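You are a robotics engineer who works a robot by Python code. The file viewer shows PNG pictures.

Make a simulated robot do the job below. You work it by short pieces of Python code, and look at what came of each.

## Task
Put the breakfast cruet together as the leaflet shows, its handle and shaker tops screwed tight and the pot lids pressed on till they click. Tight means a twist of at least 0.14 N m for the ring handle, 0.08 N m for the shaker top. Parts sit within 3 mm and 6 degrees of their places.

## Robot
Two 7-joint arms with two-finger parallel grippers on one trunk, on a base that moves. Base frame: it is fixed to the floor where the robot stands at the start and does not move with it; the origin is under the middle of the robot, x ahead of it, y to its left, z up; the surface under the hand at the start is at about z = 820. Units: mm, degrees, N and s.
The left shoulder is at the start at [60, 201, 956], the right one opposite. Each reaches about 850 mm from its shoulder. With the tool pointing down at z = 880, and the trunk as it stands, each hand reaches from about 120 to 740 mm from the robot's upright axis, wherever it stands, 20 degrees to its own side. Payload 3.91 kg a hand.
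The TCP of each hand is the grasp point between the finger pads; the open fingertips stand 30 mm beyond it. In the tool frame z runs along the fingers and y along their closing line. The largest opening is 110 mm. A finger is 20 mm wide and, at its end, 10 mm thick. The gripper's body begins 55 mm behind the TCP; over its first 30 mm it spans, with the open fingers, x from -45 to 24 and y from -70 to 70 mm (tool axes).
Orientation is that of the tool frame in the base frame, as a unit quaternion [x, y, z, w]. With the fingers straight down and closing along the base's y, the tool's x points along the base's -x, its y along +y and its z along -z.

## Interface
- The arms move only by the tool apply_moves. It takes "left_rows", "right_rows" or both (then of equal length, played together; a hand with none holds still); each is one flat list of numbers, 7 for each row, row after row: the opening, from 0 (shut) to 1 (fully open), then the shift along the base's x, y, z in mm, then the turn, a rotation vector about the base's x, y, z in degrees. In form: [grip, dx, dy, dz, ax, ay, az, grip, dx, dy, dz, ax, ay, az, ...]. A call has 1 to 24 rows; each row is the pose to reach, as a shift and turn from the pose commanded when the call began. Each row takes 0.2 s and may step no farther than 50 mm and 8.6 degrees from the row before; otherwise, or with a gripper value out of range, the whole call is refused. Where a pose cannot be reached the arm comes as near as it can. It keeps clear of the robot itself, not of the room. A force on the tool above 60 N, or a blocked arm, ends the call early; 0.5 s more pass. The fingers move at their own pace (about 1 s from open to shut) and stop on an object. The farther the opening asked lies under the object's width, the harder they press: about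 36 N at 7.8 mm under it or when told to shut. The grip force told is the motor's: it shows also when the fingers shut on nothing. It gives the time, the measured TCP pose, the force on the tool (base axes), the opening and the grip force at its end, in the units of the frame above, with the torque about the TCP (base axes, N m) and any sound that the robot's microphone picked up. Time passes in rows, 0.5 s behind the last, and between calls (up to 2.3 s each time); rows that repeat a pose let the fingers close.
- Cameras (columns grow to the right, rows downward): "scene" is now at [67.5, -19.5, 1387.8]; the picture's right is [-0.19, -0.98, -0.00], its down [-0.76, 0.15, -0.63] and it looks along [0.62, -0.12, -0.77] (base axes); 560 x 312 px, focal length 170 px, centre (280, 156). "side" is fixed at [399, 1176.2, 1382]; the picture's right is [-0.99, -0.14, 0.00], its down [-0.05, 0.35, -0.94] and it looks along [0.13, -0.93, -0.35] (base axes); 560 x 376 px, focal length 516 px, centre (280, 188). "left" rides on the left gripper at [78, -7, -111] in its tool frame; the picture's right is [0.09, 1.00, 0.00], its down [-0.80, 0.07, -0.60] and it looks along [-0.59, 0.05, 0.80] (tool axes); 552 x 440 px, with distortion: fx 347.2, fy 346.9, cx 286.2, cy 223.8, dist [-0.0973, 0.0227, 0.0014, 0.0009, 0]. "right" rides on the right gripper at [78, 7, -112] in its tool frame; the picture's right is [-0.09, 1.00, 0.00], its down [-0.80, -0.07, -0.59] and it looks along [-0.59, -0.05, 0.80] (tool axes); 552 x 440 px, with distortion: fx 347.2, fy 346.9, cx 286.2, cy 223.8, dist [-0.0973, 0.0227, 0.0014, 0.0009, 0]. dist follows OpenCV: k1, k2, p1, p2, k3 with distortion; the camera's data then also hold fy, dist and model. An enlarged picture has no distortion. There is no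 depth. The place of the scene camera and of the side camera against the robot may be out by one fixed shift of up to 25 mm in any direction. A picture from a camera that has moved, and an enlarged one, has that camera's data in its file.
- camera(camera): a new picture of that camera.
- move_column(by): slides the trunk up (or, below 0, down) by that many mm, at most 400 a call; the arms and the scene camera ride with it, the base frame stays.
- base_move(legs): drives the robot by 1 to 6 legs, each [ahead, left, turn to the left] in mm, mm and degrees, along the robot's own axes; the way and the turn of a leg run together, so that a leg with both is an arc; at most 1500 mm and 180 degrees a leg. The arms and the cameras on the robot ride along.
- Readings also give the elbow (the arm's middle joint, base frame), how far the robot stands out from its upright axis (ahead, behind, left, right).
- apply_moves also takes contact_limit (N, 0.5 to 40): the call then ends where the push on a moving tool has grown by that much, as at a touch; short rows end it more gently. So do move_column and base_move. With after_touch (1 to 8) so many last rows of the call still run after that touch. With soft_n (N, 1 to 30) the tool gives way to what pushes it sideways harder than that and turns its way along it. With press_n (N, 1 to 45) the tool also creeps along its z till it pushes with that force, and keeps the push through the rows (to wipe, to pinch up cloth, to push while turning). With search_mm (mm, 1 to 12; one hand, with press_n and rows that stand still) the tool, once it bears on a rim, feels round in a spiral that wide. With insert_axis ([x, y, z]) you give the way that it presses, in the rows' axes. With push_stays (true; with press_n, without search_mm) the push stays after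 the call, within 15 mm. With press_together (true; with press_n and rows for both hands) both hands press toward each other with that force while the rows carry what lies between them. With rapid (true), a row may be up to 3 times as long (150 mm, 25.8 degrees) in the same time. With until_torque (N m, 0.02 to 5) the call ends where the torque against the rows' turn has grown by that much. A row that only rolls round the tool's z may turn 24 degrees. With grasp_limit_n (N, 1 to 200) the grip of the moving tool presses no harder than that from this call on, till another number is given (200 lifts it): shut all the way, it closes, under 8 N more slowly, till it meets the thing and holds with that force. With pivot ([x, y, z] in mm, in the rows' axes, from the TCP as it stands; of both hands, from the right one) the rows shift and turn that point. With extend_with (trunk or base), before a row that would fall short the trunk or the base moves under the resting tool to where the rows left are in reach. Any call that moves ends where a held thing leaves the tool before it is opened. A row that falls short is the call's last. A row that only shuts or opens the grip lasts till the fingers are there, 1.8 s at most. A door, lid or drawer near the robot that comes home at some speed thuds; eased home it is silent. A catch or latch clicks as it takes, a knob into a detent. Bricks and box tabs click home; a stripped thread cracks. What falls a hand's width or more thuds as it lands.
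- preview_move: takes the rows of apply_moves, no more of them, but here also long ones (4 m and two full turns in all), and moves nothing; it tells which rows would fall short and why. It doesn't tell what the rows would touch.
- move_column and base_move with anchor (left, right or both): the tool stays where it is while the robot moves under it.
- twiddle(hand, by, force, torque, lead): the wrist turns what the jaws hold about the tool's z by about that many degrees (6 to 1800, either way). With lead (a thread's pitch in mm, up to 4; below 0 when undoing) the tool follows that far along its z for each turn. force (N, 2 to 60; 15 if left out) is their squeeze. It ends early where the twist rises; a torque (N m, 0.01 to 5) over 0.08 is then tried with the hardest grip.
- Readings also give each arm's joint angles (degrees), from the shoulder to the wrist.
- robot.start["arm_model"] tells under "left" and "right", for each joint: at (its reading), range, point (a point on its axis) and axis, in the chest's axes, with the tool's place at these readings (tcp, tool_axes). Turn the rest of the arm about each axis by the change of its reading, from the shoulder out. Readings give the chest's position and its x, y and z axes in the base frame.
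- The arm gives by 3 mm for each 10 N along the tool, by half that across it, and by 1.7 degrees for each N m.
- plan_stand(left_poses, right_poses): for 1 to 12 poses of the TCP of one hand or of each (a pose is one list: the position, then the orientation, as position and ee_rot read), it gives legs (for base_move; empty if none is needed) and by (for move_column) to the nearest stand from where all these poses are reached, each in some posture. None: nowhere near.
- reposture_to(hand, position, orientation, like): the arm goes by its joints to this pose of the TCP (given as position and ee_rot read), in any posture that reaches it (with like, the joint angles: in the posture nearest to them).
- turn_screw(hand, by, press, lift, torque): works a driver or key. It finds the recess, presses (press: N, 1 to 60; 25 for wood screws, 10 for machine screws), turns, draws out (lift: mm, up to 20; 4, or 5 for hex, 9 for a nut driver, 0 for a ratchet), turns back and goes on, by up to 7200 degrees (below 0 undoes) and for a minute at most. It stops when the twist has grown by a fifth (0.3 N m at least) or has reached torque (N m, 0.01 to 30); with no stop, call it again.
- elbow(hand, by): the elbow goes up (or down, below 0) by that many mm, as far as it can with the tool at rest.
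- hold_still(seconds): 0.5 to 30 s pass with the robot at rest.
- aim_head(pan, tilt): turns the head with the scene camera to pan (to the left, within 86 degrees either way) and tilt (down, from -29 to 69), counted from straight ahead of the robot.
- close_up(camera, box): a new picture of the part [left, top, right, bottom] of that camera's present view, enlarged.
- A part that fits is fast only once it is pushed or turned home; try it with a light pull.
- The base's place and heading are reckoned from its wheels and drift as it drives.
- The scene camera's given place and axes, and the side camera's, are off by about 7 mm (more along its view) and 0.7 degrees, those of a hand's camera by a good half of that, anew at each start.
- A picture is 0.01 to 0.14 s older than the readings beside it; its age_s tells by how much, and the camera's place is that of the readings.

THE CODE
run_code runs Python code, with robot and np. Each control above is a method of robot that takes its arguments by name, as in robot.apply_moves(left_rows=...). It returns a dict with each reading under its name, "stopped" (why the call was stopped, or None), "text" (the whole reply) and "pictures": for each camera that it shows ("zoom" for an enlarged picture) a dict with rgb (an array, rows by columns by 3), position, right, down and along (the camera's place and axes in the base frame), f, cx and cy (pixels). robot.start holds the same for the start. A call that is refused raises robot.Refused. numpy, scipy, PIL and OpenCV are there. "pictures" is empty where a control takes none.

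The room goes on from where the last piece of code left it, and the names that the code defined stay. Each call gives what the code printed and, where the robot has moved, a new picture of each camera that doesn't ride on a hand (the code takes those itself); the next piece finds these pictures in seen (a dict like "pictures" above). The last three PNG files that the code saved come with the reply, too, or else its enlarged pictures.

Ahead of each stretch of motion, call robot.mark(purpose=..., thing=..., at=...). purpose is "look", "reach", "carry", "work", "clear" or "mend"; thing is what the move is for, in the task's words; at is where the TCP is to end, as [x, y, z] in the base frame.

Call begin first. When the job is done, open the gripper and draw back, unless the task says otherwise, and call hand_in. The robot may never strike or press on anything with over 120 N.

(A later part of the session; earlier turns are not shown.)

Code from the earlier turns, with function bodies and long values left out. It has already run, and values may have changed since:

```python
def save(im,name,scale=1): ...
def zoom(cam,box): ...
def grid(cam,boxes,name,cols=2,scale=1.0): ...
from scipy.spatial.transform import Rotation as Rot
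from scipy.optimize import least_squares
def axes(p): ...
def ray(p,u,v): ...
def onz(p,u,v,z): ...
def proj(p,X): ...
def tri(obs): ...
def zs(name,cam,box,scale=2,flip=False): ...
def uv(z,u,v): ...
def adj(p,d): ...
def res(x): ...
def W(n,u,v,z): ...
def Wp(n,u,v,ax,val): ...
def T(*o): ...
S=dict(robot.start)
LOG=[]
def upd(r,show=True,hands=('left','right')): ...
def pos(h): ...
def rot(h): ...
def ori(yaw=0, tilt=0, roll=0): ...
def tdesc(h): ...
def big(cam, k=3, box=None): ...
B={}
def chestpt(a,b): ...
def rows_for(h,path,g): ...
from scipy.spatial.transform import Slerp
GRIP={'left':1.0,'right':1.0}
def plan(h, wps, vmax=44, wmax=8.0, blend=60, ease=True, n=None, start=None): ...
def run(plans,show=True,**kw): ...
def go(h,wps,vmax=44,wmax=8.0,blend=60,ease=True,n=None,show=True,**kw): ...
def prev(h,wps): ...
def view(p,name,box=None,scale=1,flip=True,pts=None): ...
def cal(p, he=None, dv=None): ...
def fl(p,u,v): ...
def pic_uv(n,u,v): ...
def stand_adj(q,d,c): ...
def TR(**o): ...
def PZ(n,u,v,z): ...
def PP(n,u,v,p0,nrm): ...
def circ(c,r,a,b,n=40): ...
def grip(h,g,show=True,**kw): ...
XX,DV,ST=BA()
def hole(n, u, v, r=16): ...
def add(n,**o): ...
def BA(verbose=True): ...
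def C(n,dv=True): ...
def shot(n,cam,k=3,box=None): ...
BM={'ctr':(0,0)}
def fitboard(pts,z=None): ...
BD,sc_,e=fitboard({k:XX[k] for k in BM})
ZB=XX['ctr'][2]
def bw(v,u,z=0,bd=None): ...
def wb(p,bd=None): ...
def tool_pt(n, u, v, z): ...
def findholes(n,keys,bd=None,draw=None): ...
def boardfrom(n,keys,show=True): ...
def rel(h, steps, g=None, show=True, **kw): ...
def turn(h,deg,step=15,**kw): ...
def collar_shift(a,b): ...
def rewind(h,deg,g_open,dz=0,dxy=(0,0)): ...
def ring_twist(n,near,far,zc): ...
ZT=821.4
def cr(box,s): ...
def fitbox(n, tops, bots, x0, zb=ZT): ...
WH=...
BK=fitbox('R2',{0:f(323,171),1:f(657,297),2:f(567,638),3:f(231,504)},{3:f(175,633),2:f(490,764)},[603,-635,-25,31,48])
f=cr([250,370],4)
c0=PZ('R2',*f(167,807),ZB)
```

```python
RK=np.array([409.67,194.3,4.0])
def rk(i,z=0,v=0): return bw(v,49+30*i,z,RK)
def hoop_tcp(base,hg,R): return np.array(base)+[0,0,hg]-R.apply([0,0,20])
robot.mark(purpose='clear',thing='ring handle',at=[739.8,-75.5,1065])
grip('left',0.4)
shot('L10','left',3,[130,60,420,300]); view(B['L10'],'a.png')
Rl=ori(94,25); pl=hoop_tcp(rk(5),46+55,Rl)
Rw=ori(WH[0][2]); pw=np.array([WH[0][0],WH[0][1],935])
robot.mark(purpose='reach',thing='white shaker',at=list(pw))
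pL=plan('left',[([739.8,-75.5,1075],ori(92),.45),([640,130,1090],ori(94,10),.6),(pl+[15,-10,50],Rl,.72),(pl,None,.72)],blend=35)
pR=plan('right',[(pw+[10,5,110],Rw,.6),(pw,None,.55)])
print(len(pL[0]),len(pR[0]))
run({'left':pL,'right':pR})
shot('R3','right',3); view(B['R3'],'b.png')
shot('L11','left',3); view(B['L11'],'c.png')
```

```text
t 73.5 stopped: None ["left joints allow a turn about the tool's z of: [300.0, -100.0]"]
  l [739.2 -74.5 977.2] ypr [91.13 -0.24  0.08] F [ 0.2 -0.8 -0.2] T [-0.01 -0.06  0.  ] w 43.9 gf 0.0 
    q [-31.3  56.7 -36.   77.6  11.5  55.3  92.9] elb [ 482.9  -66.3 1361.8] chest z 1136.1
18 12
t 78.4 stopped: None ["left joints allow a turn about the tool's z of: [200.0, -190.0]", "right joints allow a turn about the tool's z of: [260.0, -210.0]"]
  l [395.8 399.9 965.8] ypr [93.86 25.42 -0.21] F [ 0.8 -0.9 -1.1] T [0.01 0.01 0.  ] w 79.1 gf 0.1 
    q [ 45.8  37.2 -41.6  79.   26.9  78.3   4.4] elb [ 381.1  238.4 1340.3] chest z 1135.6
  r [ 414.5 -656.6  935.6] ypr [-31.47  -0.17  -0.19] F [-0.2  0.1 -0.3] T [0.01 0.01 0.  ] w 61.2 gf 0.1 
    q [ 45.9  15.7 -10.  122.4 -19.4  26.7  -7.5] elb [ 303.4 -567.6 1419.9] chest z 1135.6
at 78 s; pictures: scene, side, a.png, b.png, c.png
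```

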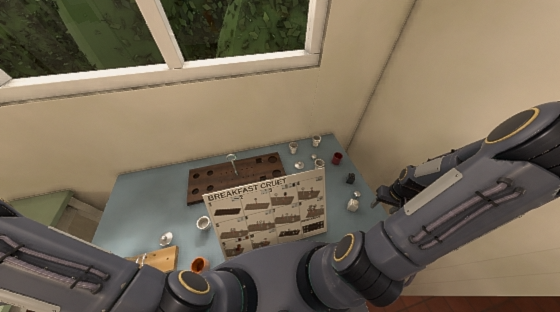

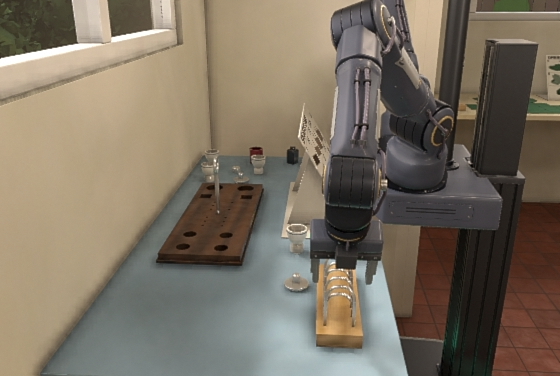

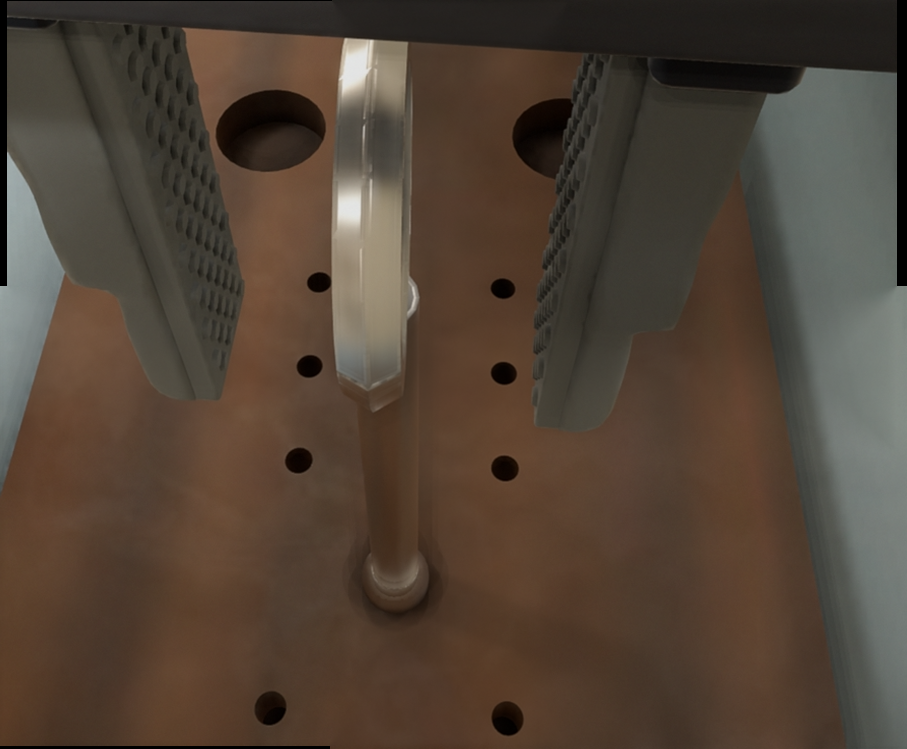

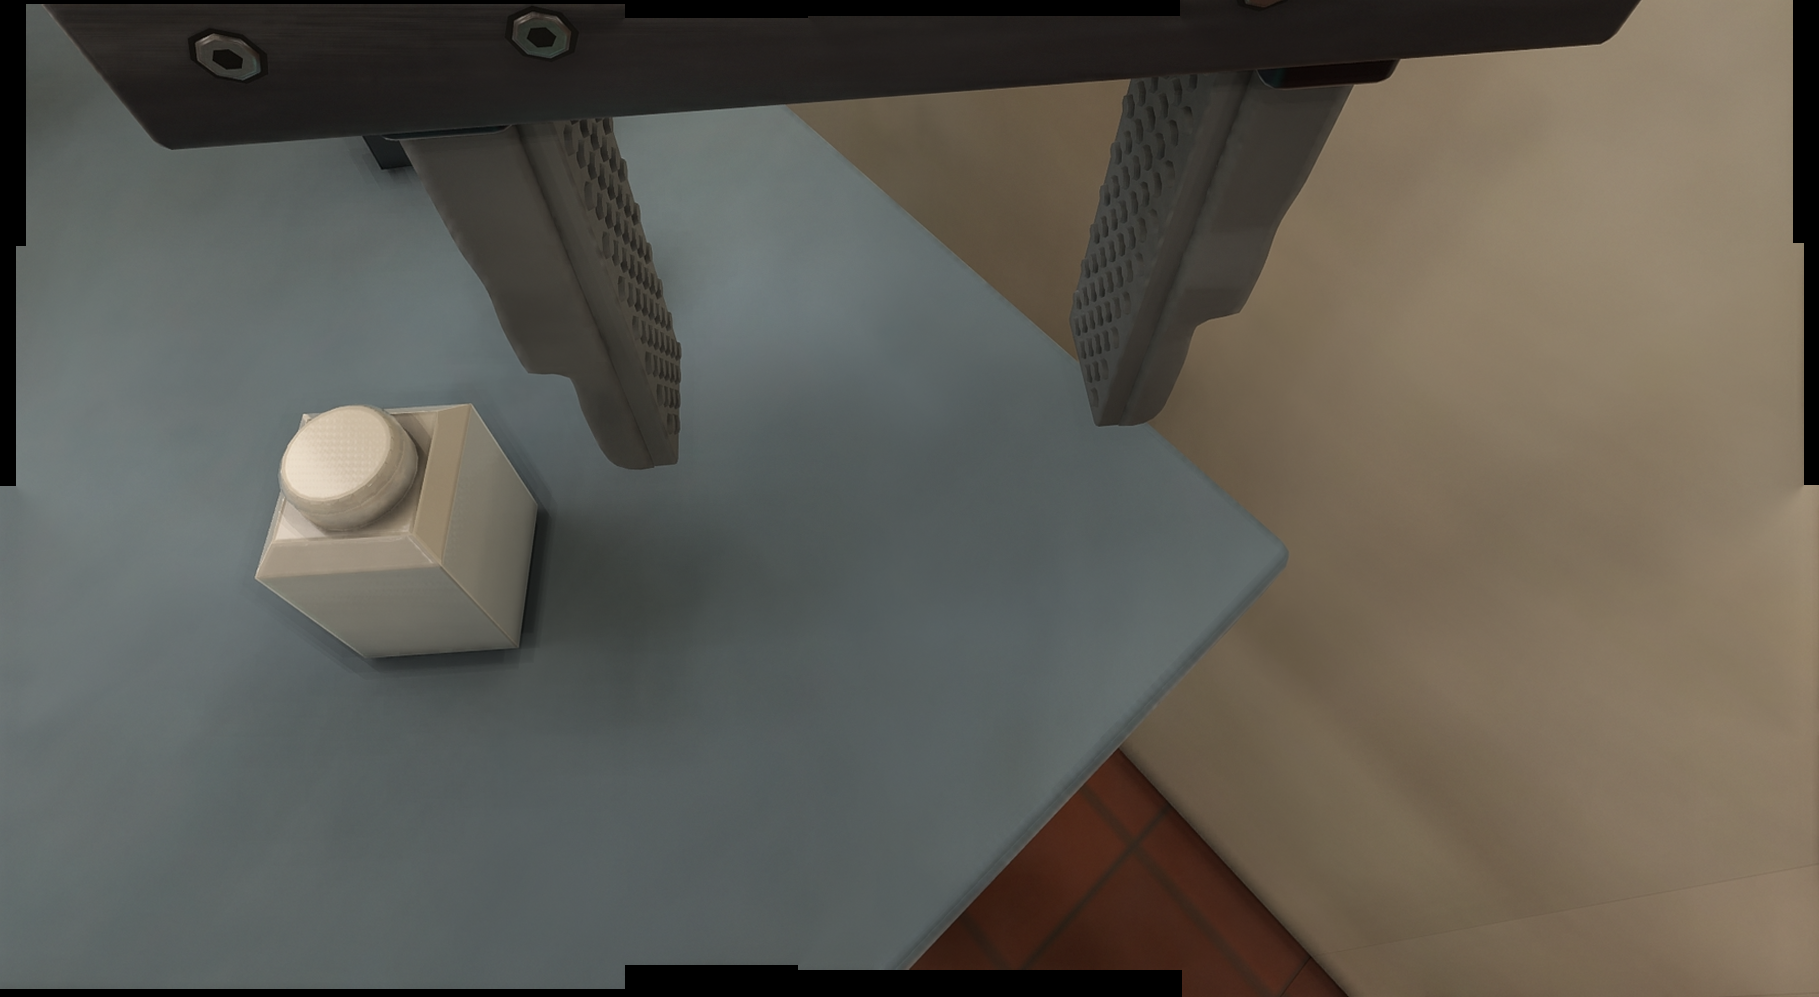

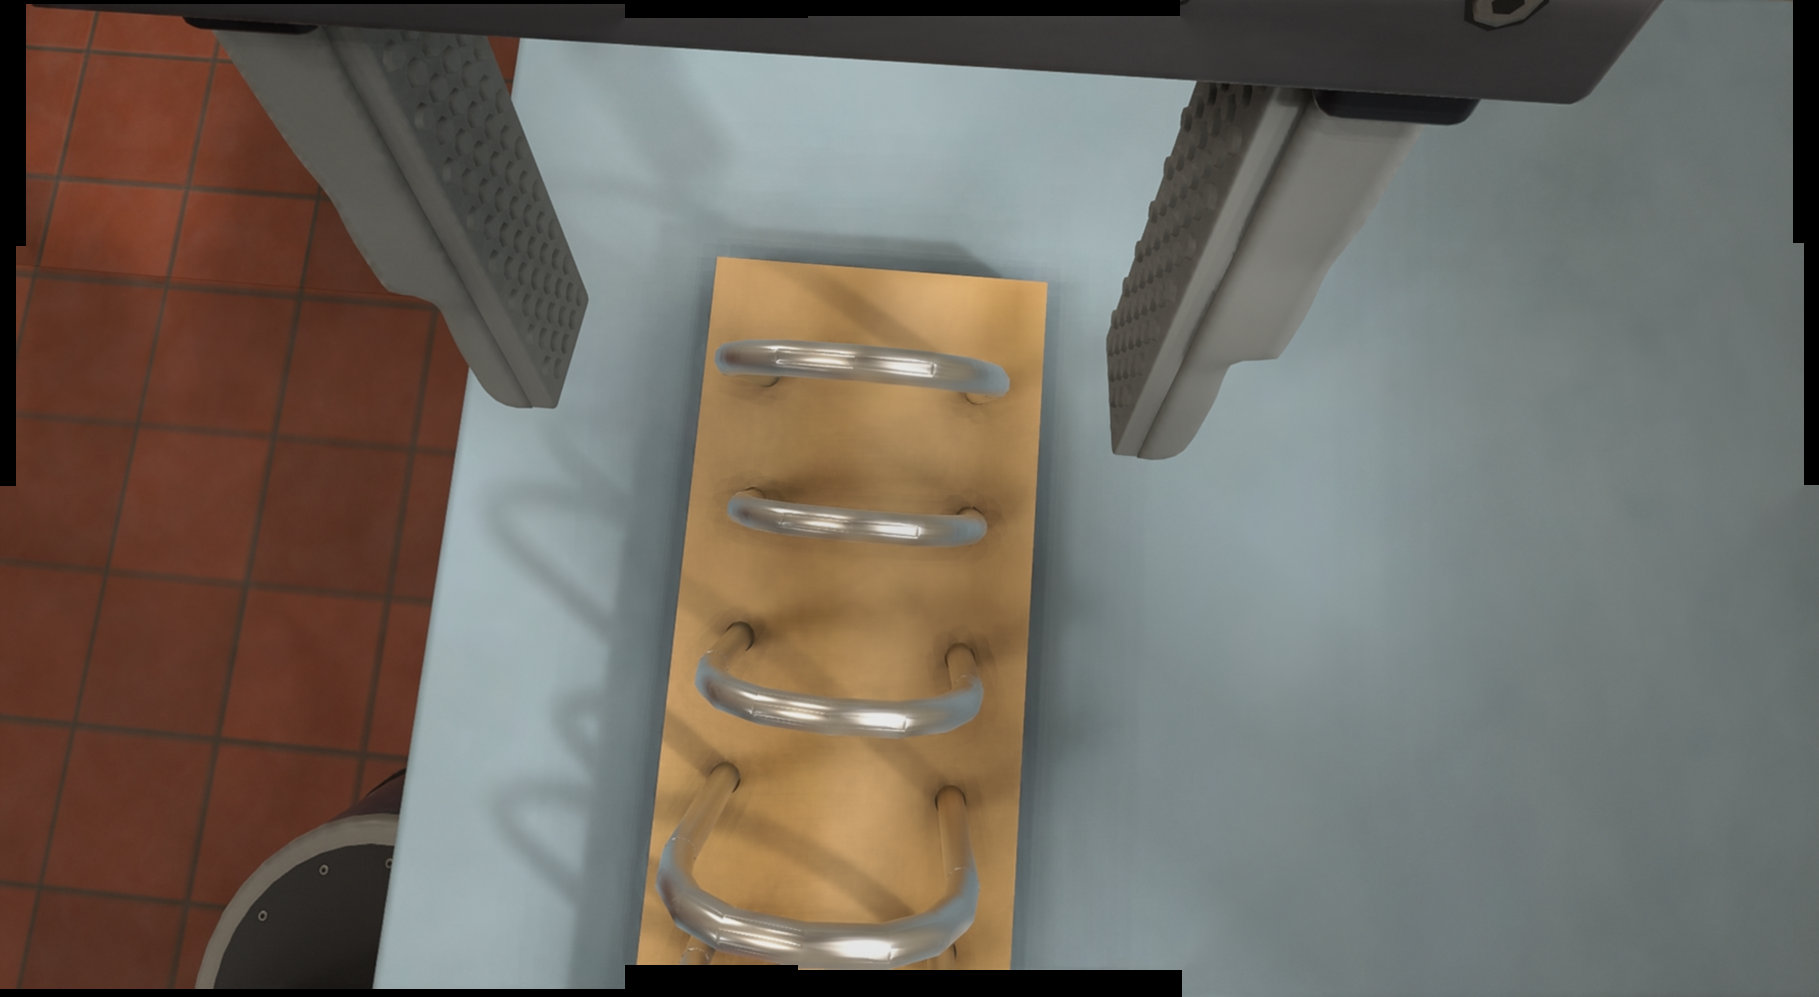

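```python
print(LOG[-1]['text'])
WH2=fitbox('R3',{0:(304,415),1:(471,404),2:(441,566),3:(256,578)},{1:(538,507),2:(519,648),3:(366,658)},[450,-600,-31,32,48]); print(WH2)
B['S3']=big('scene',5,[150,120,400,280]); view(B['S3'],'a.png',flip=False,scale=1.3)
zs('s9','side',[180,130,370,260],2.2)
print(ring_twist('L10',(374,411),(376,40),-13))
```

```text
time: 78.4
left_position: [395.8, 399.9, 965.8]
left_ee_rot: [0.713, -0.666, 0.162, 0.149]
left_contact_force: [0.8, -0.9, -1.1]
left_wrist_torque: [0.01, 0.01, 0.0]
left_width: 79.1
left_finger_force: 0.1
left_joint angles: [45.8, 37.2, -41.6, 79.0, 26.9, 78.3, 4.4]
left_elbow: [381.1, 238.4, 1340.3]
right_position: [414.5, -656.6, 935.6]
right_ee_rot: [0.271, 0.962, -0.002, 0.001]
right_contact_force: [-0.2, 0.1, -0.3]
right_wrist_torque: [0.01, 0.01, 0.0]
right_width: 61.2
right_finger_force: 0.1
right_joint angles: [45.9, 15.7, -10.0, 122.4, -19.4, 26.7, -7.5]
right_elbow: [303.4, -567.6, 1419.9]
left joints allow a turn about the tool's z of: [200.0, -190.0]
right joints allow a turn about the tool's z of: [260.0, -210.0]
trunk travel left (down, up): [-580.0, 10.0]
robot x, y, heading: [178.3, -192.4, 0.1]
stands out: [292.0, 287.0, 730.0, 523.0]
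chest position: [180.6, -193.4, 1135.6]
chest axes: [[1.0, -0.0002, -0.001], [0.0002, 1.0, -0.0004], [0.001, 0.0004, 1.0]]
head pan, tilt: [-11.0, 50.7]
(array([ 469.78, -581.3 ,  -33.08,   31.67,   48.22]), np.float64(0.8010108127397189))
(array([25.29, -1.62, -4.  ]), array([ -8.84,   1.41, -27.  ]), np.float64(-5.062313434340481))
at 78 s; pictures: a.png, s9.png
```

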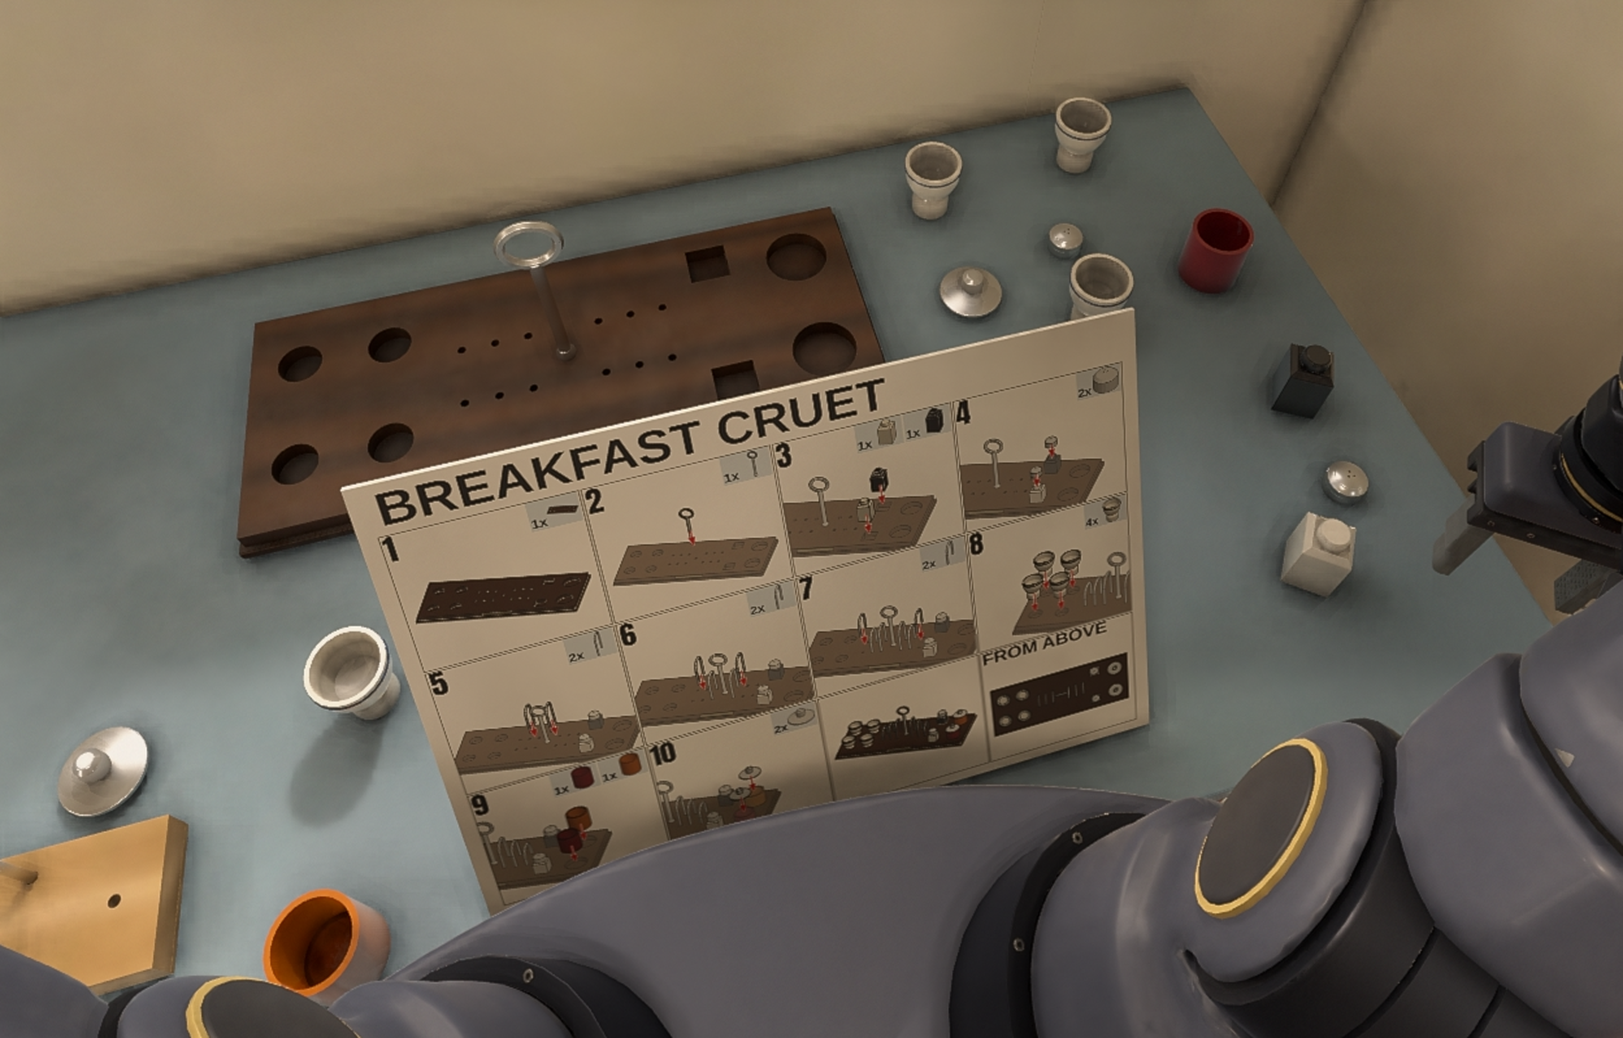

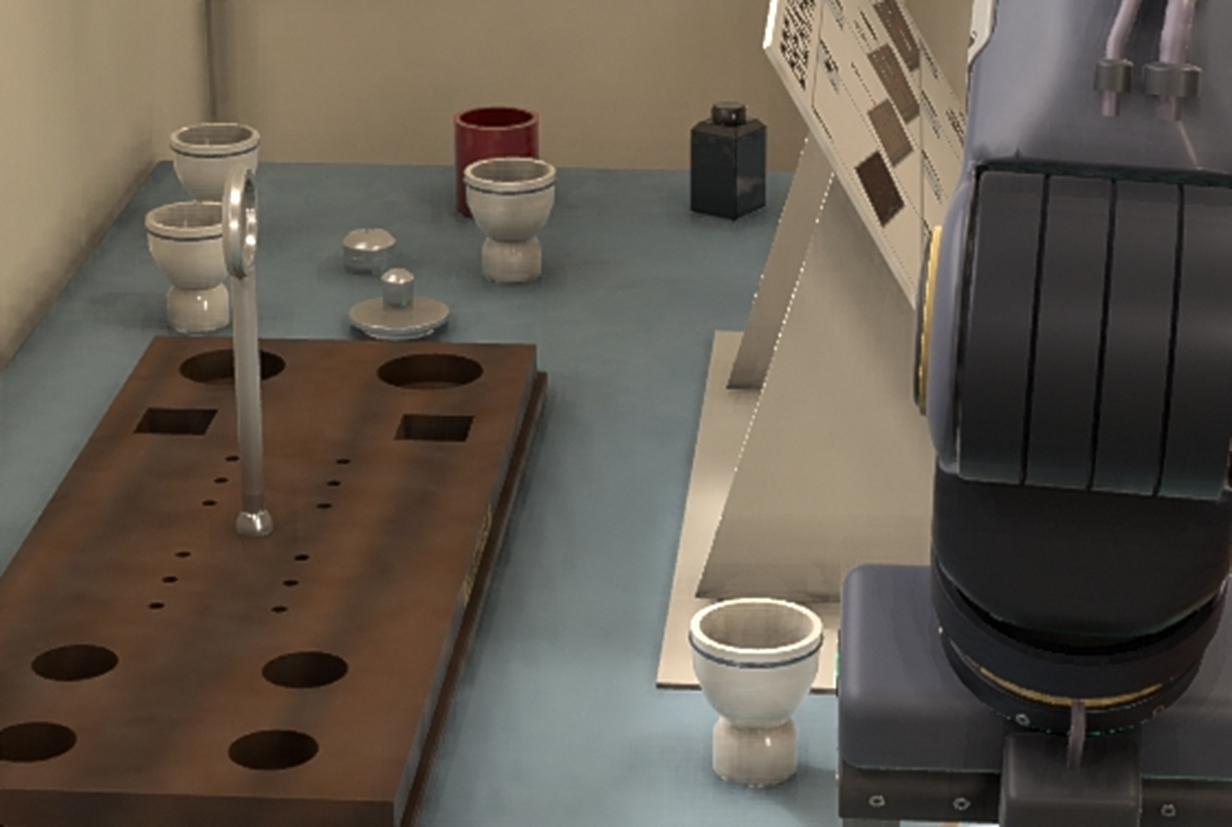

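```python
robot.mark(purpose='reach',thing='white shaker',at=[469.8,-581.3,922])
go('right',[([469.8,-581.3,924],ori(-33),.5)])
shot('R4','right',3,[130,20,430,300]); view(B['R4'],'a.png',scale=1.3)
```

```text
t 79.6 stopped: None ["right joints allow a turn about the tool's z of: [240.0, -220.0]"]
  r [ 468.1 -582.4  924.2] ypr [-33.14   0.15  -0.29] F [0.3 0.7 0.3] T [-0.02  0.02 -0.01] w 55.1 gf 0.1 
    q [ 27.4  20.6 -12.2 126.1 -29.4  24.   20.6] elb [ 346.5 -558.6 1418.2] chest z 1136.0
at 80 s; pictures: scene, side, a.png
```

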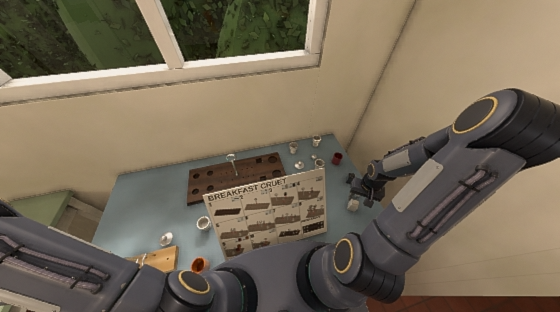

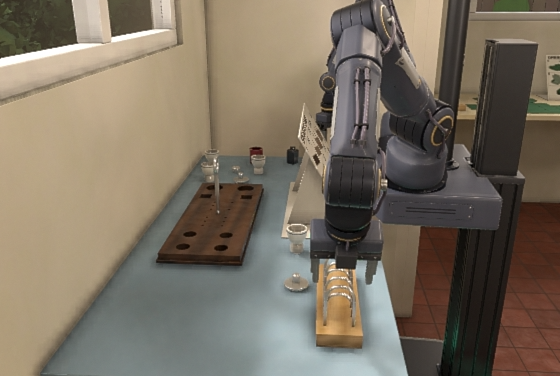

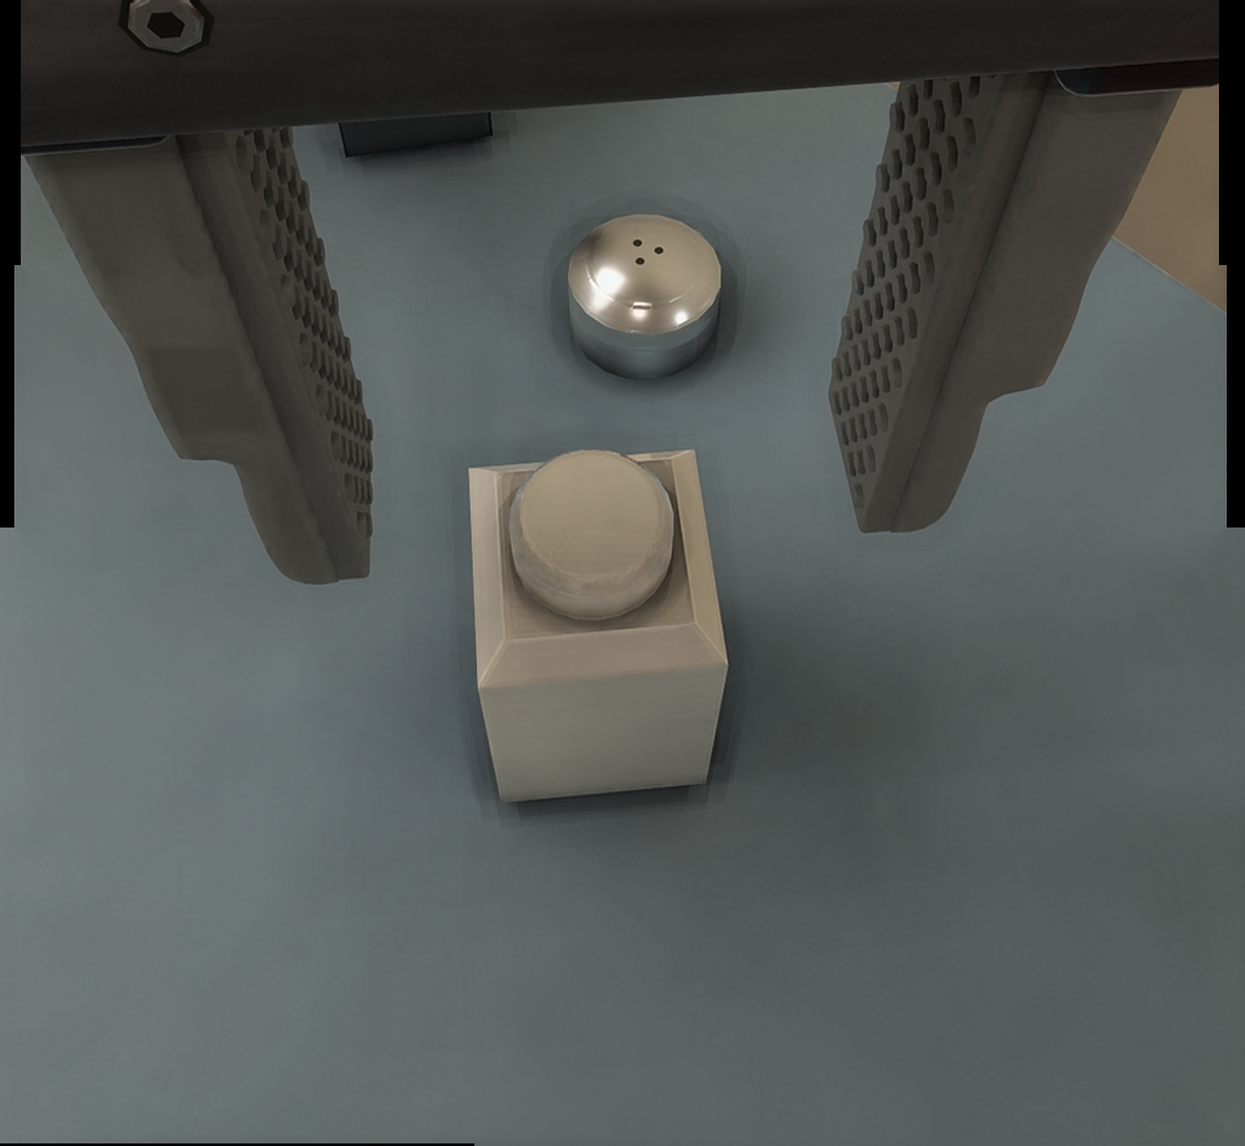

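```python
f=cr([0,0],1.3)
WH3=fitbox('R4',{0:f(469,468),1:f(694,450),2:f(728,663),3:f(479,686)},{2:f(706,783),3:f(502,801)},[470,-581,-33,32,48]); print(WH3)
print('top1',PZ('R4',*f(645,252),841.4))
c=WH3[0]
robot.mark(purpose='reach',thing='white shaker',at=[c[0],c[1],874])
go('right',[([c[0],c[1],874],ori(c[2]),.44)],vmax=25)
grip('right',0)
shot('R5','right',3,[180,40,380,260]); view(B['R5'],'a.png',scale=1.5)
```

```text
(array([ 469.23, -580.88,  -33.04,   31.73,   48.33]), np.float64(0.6767117164795309))
top1 [ 522.9  -635.26  841.4 ]
t 80.9 stopped: None ["right joints allow a turn about the tool's z of: [240.0, -230.0]"]
  r [ 465.8 -581.1  873.3] ypr [-32.99   0.13   0.44] F [0.4 0.9 0.1] T [ 0.02 -0.03  0.02] w 49.2 gf 0.0 
    q [ 27.7  30.7 -15.4 125.4 -31.2  13.6  22.5] elb [ 390.7 -569.3 1384. ] chest z 1136.0
t 82.1 stopped: None ["right joints allow a turn about the tool's z of: [240.0, -230.0]"]
  r [ 465.8 -581.6  873.7] ypr [-32.99  -0.04   0.25] F [0.5 0.2 1. ] T [-0.01 -0.02 -0.05] w 31.3 gf 35.7 
    q [ 27.5  30.7 -15.6 125.3 -31.2  13.8  22.6] elb [ 393.3 -569.5 1382.9] chest z 1136.0
at 82 s; pictures: scene, side, a.png
```

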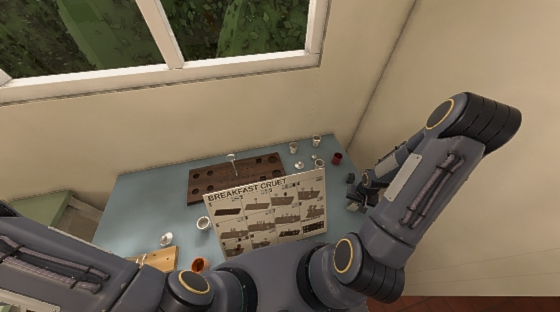

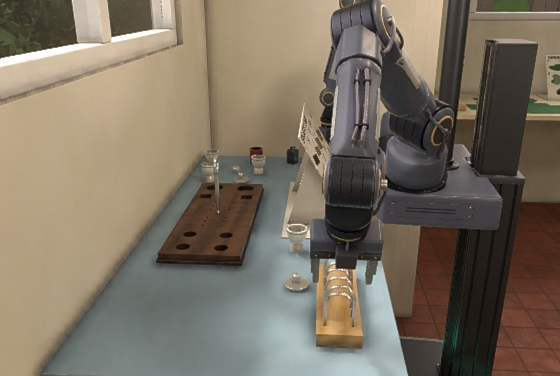

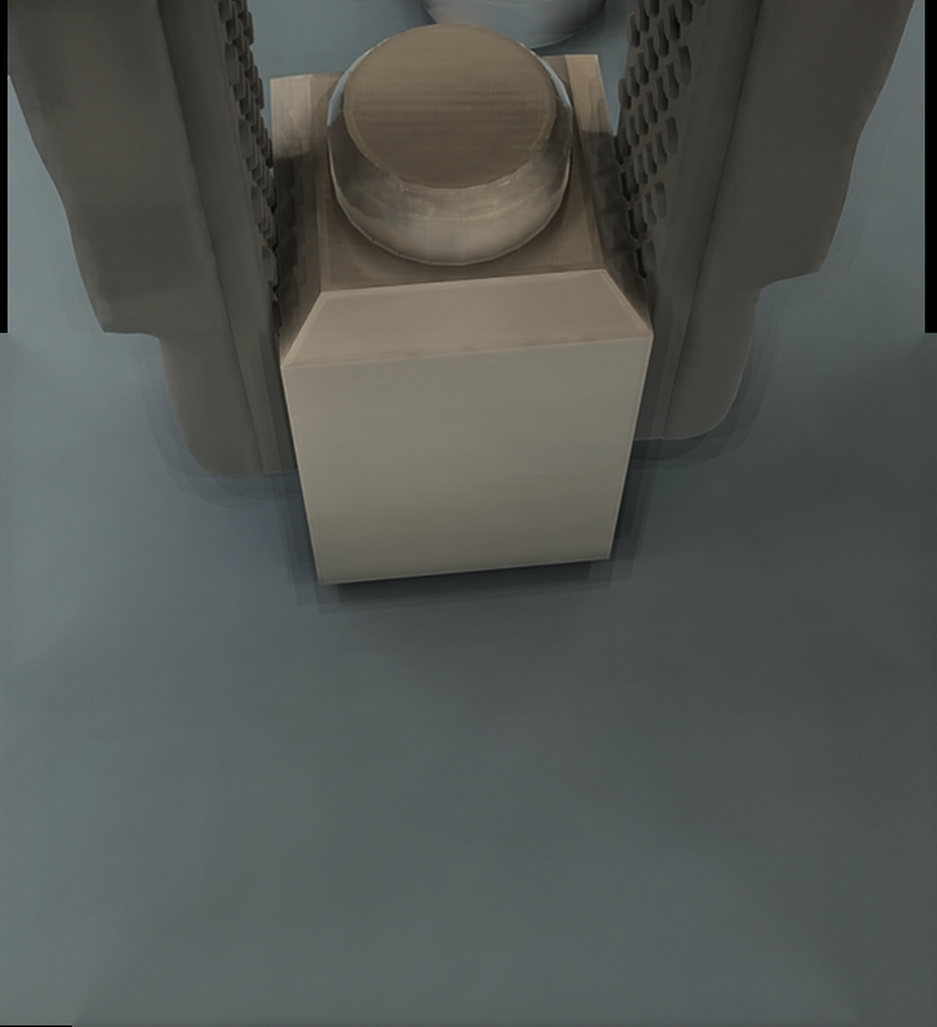

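```python
def boxpts(x0,x1,y0,y1,z0,z1,s=7):
    g=np.stack(np.meshgrid(*[np.linspace(a,b,max(2,int(abs(b-a)/s)+1)) for a,b in((x0,x1),(y0,y1),(z0,z1))],indexing='ij'),-1).reshape(-1,3)
    return g[(np.isclose(g[:,0],x0)|np.isclose(g[:,0],x1)|np.isclose(g[:,1],y0)|np.isclose(g[:,1],y1)|np.isclose(g[:,2],z0)|np.isclose(g[:,2],z1))]
def handpts(h,w):
    cy=-7 if h=='left' else 7; a=w/2; P=[]
    for s in(1,-1): P+=[boxpts(-10,10,s*a,s*(a+11),8,30,5),boxpts(-11,11,s*a,s*(a+20),-55,8)]
    P+=[boxpts(-45,26,-70,70,-115,-55,9),boxpts(70,103,cy-16,cy+16,-143,-106),boxpts(35,75,cy-5,cy+5,-140,-120)]
    P+=[circ([0,0,z],r,[1,0,0],[0,1,0],16) for z,r in((-120,37),(-140,40),(-165,45),(-190,50),(-215,50),(-245,40))]
    return np.vstack(P)
def d_tri(P,a,b,c):
    # distance from points to a triangle
    n=np.cross(b-a,c-a); n/=np.linalg.norm(n); d=(P-a)@n; Q=P-d[:,None]*n
    ins=np.all([np.cross(q-p,Q-p)@n>=0 for p,q in((a,b),(b,c),(c,a))],0)
    return np.where(ins,np.abs(d),np.min([d_seg(P,p,q) for p,q in((a,b),(b,c),(c,a))],0))
def d_seg(P,a,b):
    t=np.clip((P-a)@(b-a)/np.dot(b-a,b-a),0,1); return np.linalg.norm(P-a-t[:,None]*(b-a),axis=1)
def d_cyl(P,c,r,zt):
    a=np.linalg.norm(P[:,:2]-np.array(c[:2]),axis=1)-r; b=P[:,2]-zt
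    return np.where((a<0)&(b<0),np.maximum(a,b),np.hypot(np.maximum(a,0),np.maximum(b,0)))
OB={'cup1':((508,64),26,880),'cup4':((706,-502),26,880),'cupmid':((854,-401),26,880),'cupfar':((882,-548),26,880),'red':((736,-619),25,877),'orange':((361,69),25,877),
'black':((604,-635),23,883),'top1':((523,-636),15,842),'top2':((788,-506),15,842),'lid1':((492,228),27,849),'lid2':((751,-410),27,849)}
HOOPS={f'r{i}':(rk(i),hh) for i,hh in enumerate((66,50,82,66,50,82))}
def clear(h,pl,held=None,skip=(),verbose=True):
    path,g=pl; best={}
    TL,TR_,BL,BR=XX['TL'],XX['TR'],XX['BL'],XX['BR']; e=np.array([1,.07,0])
    sup=[(a+(b-a)*t,) for a,b in((TL,TR_),) for t in(.12,.88)]
    pp=[(pos(h),rot(h))]+list(path); gg=[GRIP[h]]+list(g)
    for i in range(len(pp)-1):
      for t in(.5,1):
        p=pp[i][0]*(1-t)+pp[i+1][0]*t; R=Slerp([0,1],Rot.concatenate([pp[i][1],pp[i+1][1]]))(t)
        w=max(gg[i+1]*110,S[h+'_width'] if gg[i+1]==0 else 0); P=handpts(h,w)
        if held is not None: P=np.vstack([P,held])
        P=p+R.apply(P); D={}
        D['leaflet']=np.minimum(d_tri(P,TL,TR_,BR),d_tri(P,TL,BR,BL))-3
        ds=[]
        for s in(.1,.9):
            top=(TL+(TR_-TL)*s)*.8+(BL+(BR-BL)*s)*.2; bot=BL+(BR-BL)*s; ds.append(d_tri(P,top,bot,bot+e*185))
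        D['stand']=np.min(ds,0)
        D['stem']=d_seg(P,bw(0,0,0),bw(0,0,125))-5; D['ring']=np.min([d_seg(P,a,b) for a,b in zip(RING,np.roll(RING,1,0))],0)-4
        for k,(c,r,zt) in OB.items(): D[k]=d_cyl(P,c,r,zt)
        vv=np.array([np.cos(np.radians(BD[2])),np.sin(np.radians(BD[2])),0])
        for k,(c,hh) in HOOPS.items():
            if k in skip or np.linalg.norm(p-c)>330: continue
            L=[c-25*vv]+[c+[0,0,hh-28]-25*np.cos(a)*vv+[0,0,25*np.sin(a)] for a in np.linspace(0,np.pi,7)]+[c+25*vv]
            D[k]=np.min([d_seg(P,a,b) for a,b in zip(L[:-1],L[1:])],0)-3
        D['wall']=(125+55)-((P[:,0]-BD[0])*vv[0]+(P[:,1]-BD[1])*vv[1])
        for k,d in D.items():
            if k not in skip and d.min()<best.get(k,(1e9,))[0]: best[k]=(round(float(d.min()),1),i)
    out={k:v for k,v in best.items() if v[0]<45}
    if verbose: print(h,len(path),'rows; near:',out)
    return min(v[0] for v in best.values())
RING=circ(bw(0,0,143),19,bw(0,1)-bw(0,0),[0,0,1],12)
def inhand_box(n,tops,bots):
    p=B[n]; q=cal(p)
    def cor(x,i,top):
        sx,sy={0:(-1,1),1:(-1,-1),2:(1,-1),3:(1,1)}[i]
        return p['tcp']+p['R'].apply(x[:3]+Rot.from_rotvec(np.radians(x[3:6])).apply([sx*15.9,sy*15.9,-48.2*top]))
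    def res(x): return np.concatenate([proj(q,cor(x,i,1))[0]-fl(p,*a) for i,a in tops.items()]+[proj(q,cor(x,i,0))[0]-fl(p,*a) for i,a in bots.items()]+[x[3:6]/.5])
    s=least_squares(res,[0,0,52,0,0,0]); return s.x,np.abs(s.fun).max()
f=cr([0,0],1.5)
IH,e=inhand_box('R5',{0:f(271,79),1:f(597,55),2:f(652,337),3:f(284,366)},{2:f(609,558),3:f(319,584)}); print(IH,e)
SQ={'N':(-60.1,-124.3),'F':(60.1,-124.3)}
Rp=ori(BD[2]); tgt=bw(*SQ['N'],10)-Rp.apply(IH[:3]); print(tgt)
pl=plan('right',[([480,-581,955],ori(-28),0),([660,-540,985],ori(-8),0),([715,-380,985],Rp,0),(tgt+[0,-10,55],None,0),(tgt,None,0)],blend=50)
clear('right',pl,boxpts(-20,16,-16,16,0,53),skip=('top1',))
```

```text
[-3.45  1.94 50.84 -0.16 -0.09  0.08] 1.1609409281381318
[ 684.43 -204.83  907.54]
right 16 rows; near: {'leaflet': (41.3, 8), 'ring': (37.7, 15)}
at 82 s; pictures: none, as the robot has not moved
```

```python
robot.mark(purpose='carry',thing='white shaker',at=list(tgt))
run({'right':pl})
shot('R6','right',3,[60,20,460,300]); view(B['R6'],'a.png',scale=1.2)
zs('s9','side',[210,160,280,215],2)
```

```text
t 85.9 stopped: None ["right joints allow a turn about the tool's z of: [190.0, -230.0]"]
  r [ 686.8 -203.6  906.1] ypr [4.24 0.1  0.35] F [ 0.1 -0.1 -0.4] T [0.   0.01 0.01] w 31.3 gf 36.3 
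    q [-18.   60.6   4.2  83.5 -30.5  47.3  39.3] elb [ 519.3 -362.2 1322.8] chest z 1136.6
at 86 s; pictures: scene, side, a.png, s9.png
```

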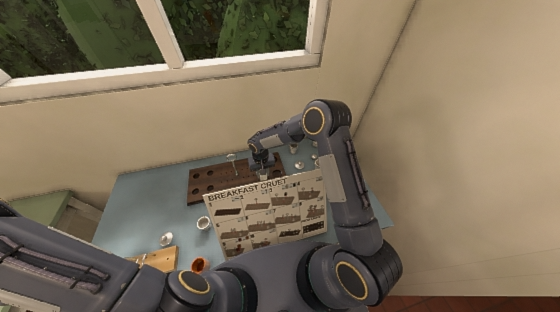

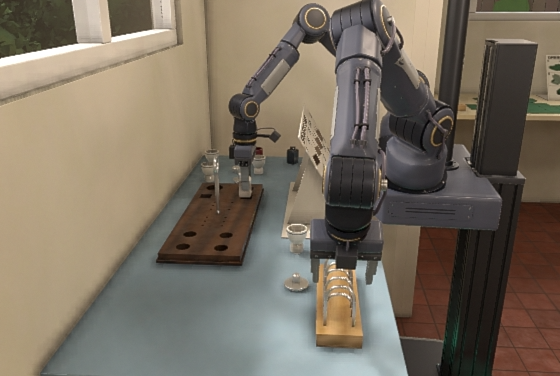

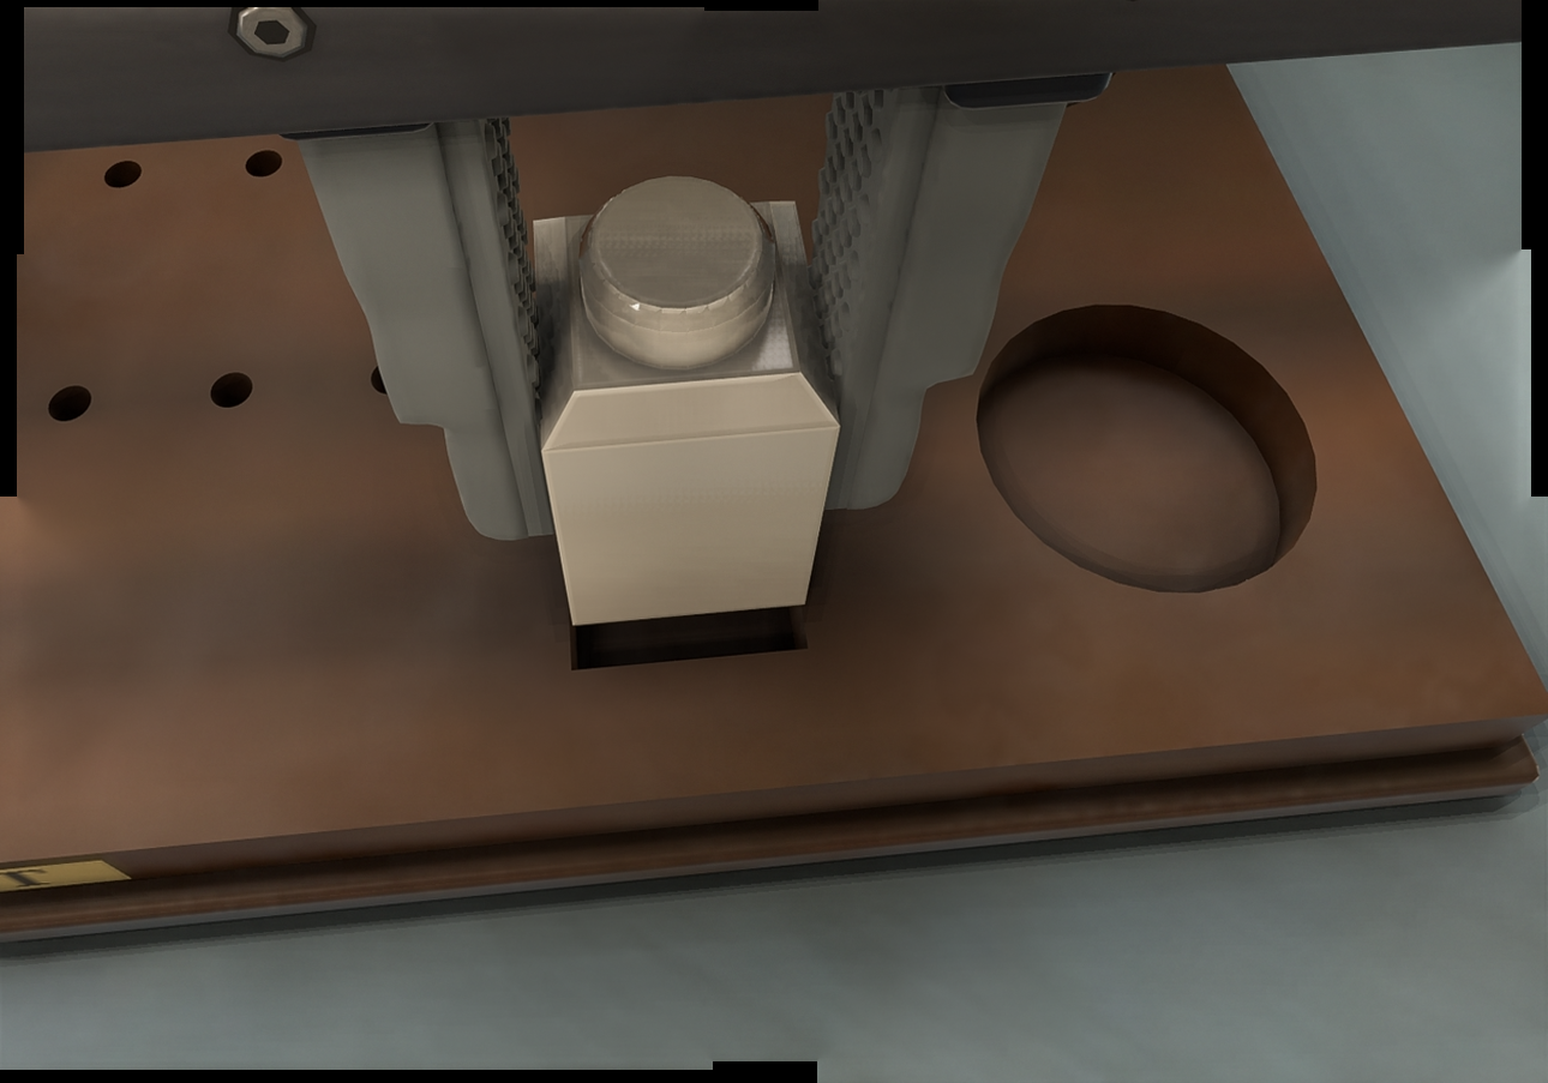

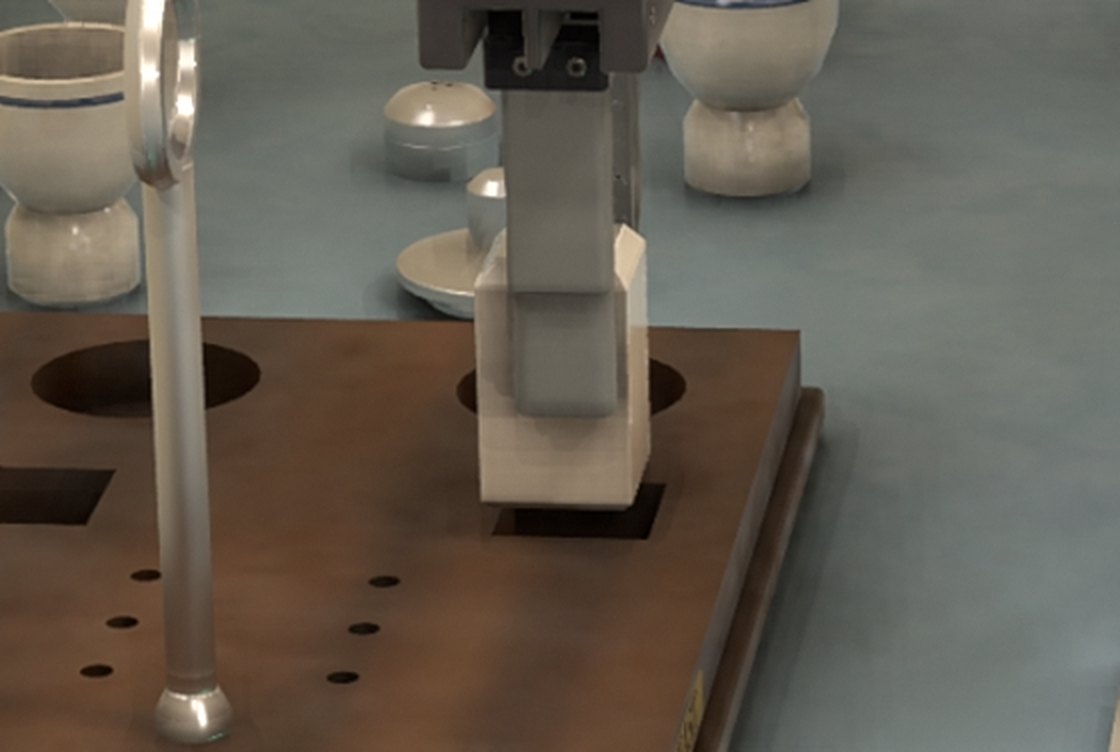

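```python
def pnp(n,obs,show=True,zs_=1.5):
    # obs: list of ((v,u),(px,py)); returns board x,y,yaw and z in this picture's frame
    q=C(n,False); p=B[n]
    def res(x): return np.r_[np.concatenate([proj(q,bw(*a,x[3],x[:3]))[0]-fl(p,*b) for a,b in obs]),x[3]/zs_,(x[2]-BD[2])/.3]
    s=least_squares(res,np.r_[BD,0])
    if show: print(n,'board',s.x,'max res %.1f'%np.abs(s.fun).max())
    return s.x
f=cr([0,0],1.2)
o=findholes('R6',['N-1','N-2','F-1','F-2'])
obsb=[(BM[k],a) for k,a in o.items()]+[((-76.6,-107.8),f(572,670)),((-76.6,-140.8),f(807,648))]
x=pnp('R6',obsb)
IH,e=inhand_box('R6',{0:f(533,220),1:f(794,201),2:f(839,426),3:f(543,452)},{2:f(805,604),3:f(573,625)}); print(IH,e)
cur=pos('right')+rot('right').apply(IH[:3]); want=bw(*SQ['N'],x[3],x[:3]); print(want-cur)
a=Wp('s9',482,502,1,-183); b=Wp('s9',631,506,1,-183); print(a,b,(a+b)/2, W('s9',491,535,ZB),W('s9',650,539,ZB))
```

```text
R6 board [740.1  -74.67   3.84   0.94] max res 0.9
[-4.49  0.31 50.44 -0.04 -0.23  0.03] 0.7959729279975818
[-2.69 -0.06 -8.03]
[ 703.62 -183.    854.5 ] [ 671.57 -183.    855.32] [ 687.6  -183.    854.91] [ 702.13 -184.03  846.69] [ 668.36 -186.42  846.69]
at 86 s; pictures: none, as the robot has not moved
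```

```python
for n,p in B.items():
    if 'tcp' in p: print(n,p['R'].inv().apply(np.array(p['position'])-p['tcp']),np.degrees((p['R'].inv()*Rot.from_matrix(axes(p).T)).as_rotvec()))
r=robot.camera(camera='right'); print(r.keys(),r['text'],r['pictures']['right']['position'],B['R6']['position'])
```

```text
L0 [  77.62   -6.7  -110.04] [-29.5  -26.94  81.96]
R0 [  76.53    6.22 -111.29] [-27.52 -30.07  91.34]
L1 [  79.12   -7.88 -111.36] [-29.38 -27.07  81.86]
R1 [  77.35    6.01 -111.43] [-27.49 -30.08  91.36]
L2 [  77.27   -8.04 -111.72] [-29.61 -26.98  81.72]
L3 [  78.33   -6.78 -110.25] [-29.53 -27.03  81.91]
L4 [  77.49   -6.24 -110.96] [-29.68 -27.07  81.9 ]
L5 [  79.09   -6.96 -111.27] [-29.56 -27.07  81.93]
L6 [  78.82   -7.28 -111.17] [-29.53 -26.9   81.99]
R2 [  77.84    5.21 -111.83] [-27.64 -30.01  91.24]
L7 [  78.74   -6.28 -112.28] [-29.42 -26.97  82.  ]
L8 [  77.89   -8.39 -110.88] [-29.42 -26.93  81.8 ]
L9 [  78.63   -6.06 -112.  ] [-29.52 -27.11  81.97]
L10 [  78.18   -7.19 -112.04] [-29.42 -26.89  81.83]
R3 [  77.88    5.59 -110.15] [-27.63 -29.95  91.59]
L11 [  78.     -7.89 -110.82] [-29.56 -26.93  81.77]
R4 [  78.56    5.92 -110.62] [-27.57 -30.03  91.45]
R5 [  77.15    8.18 -112.73] [-27.43 -30.16  91.54]
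R6 [  76.18    6.52 -112.63] [-27.54 -30.21  91.59]
dict_keys(['stopped', 'text', 'taken', 'pictures']) taken [ 610.6 -203.4 1018.9] [ 610.6 -203.4 1018.9]
at 86 s; pictures: none, as the robot has not moved
```

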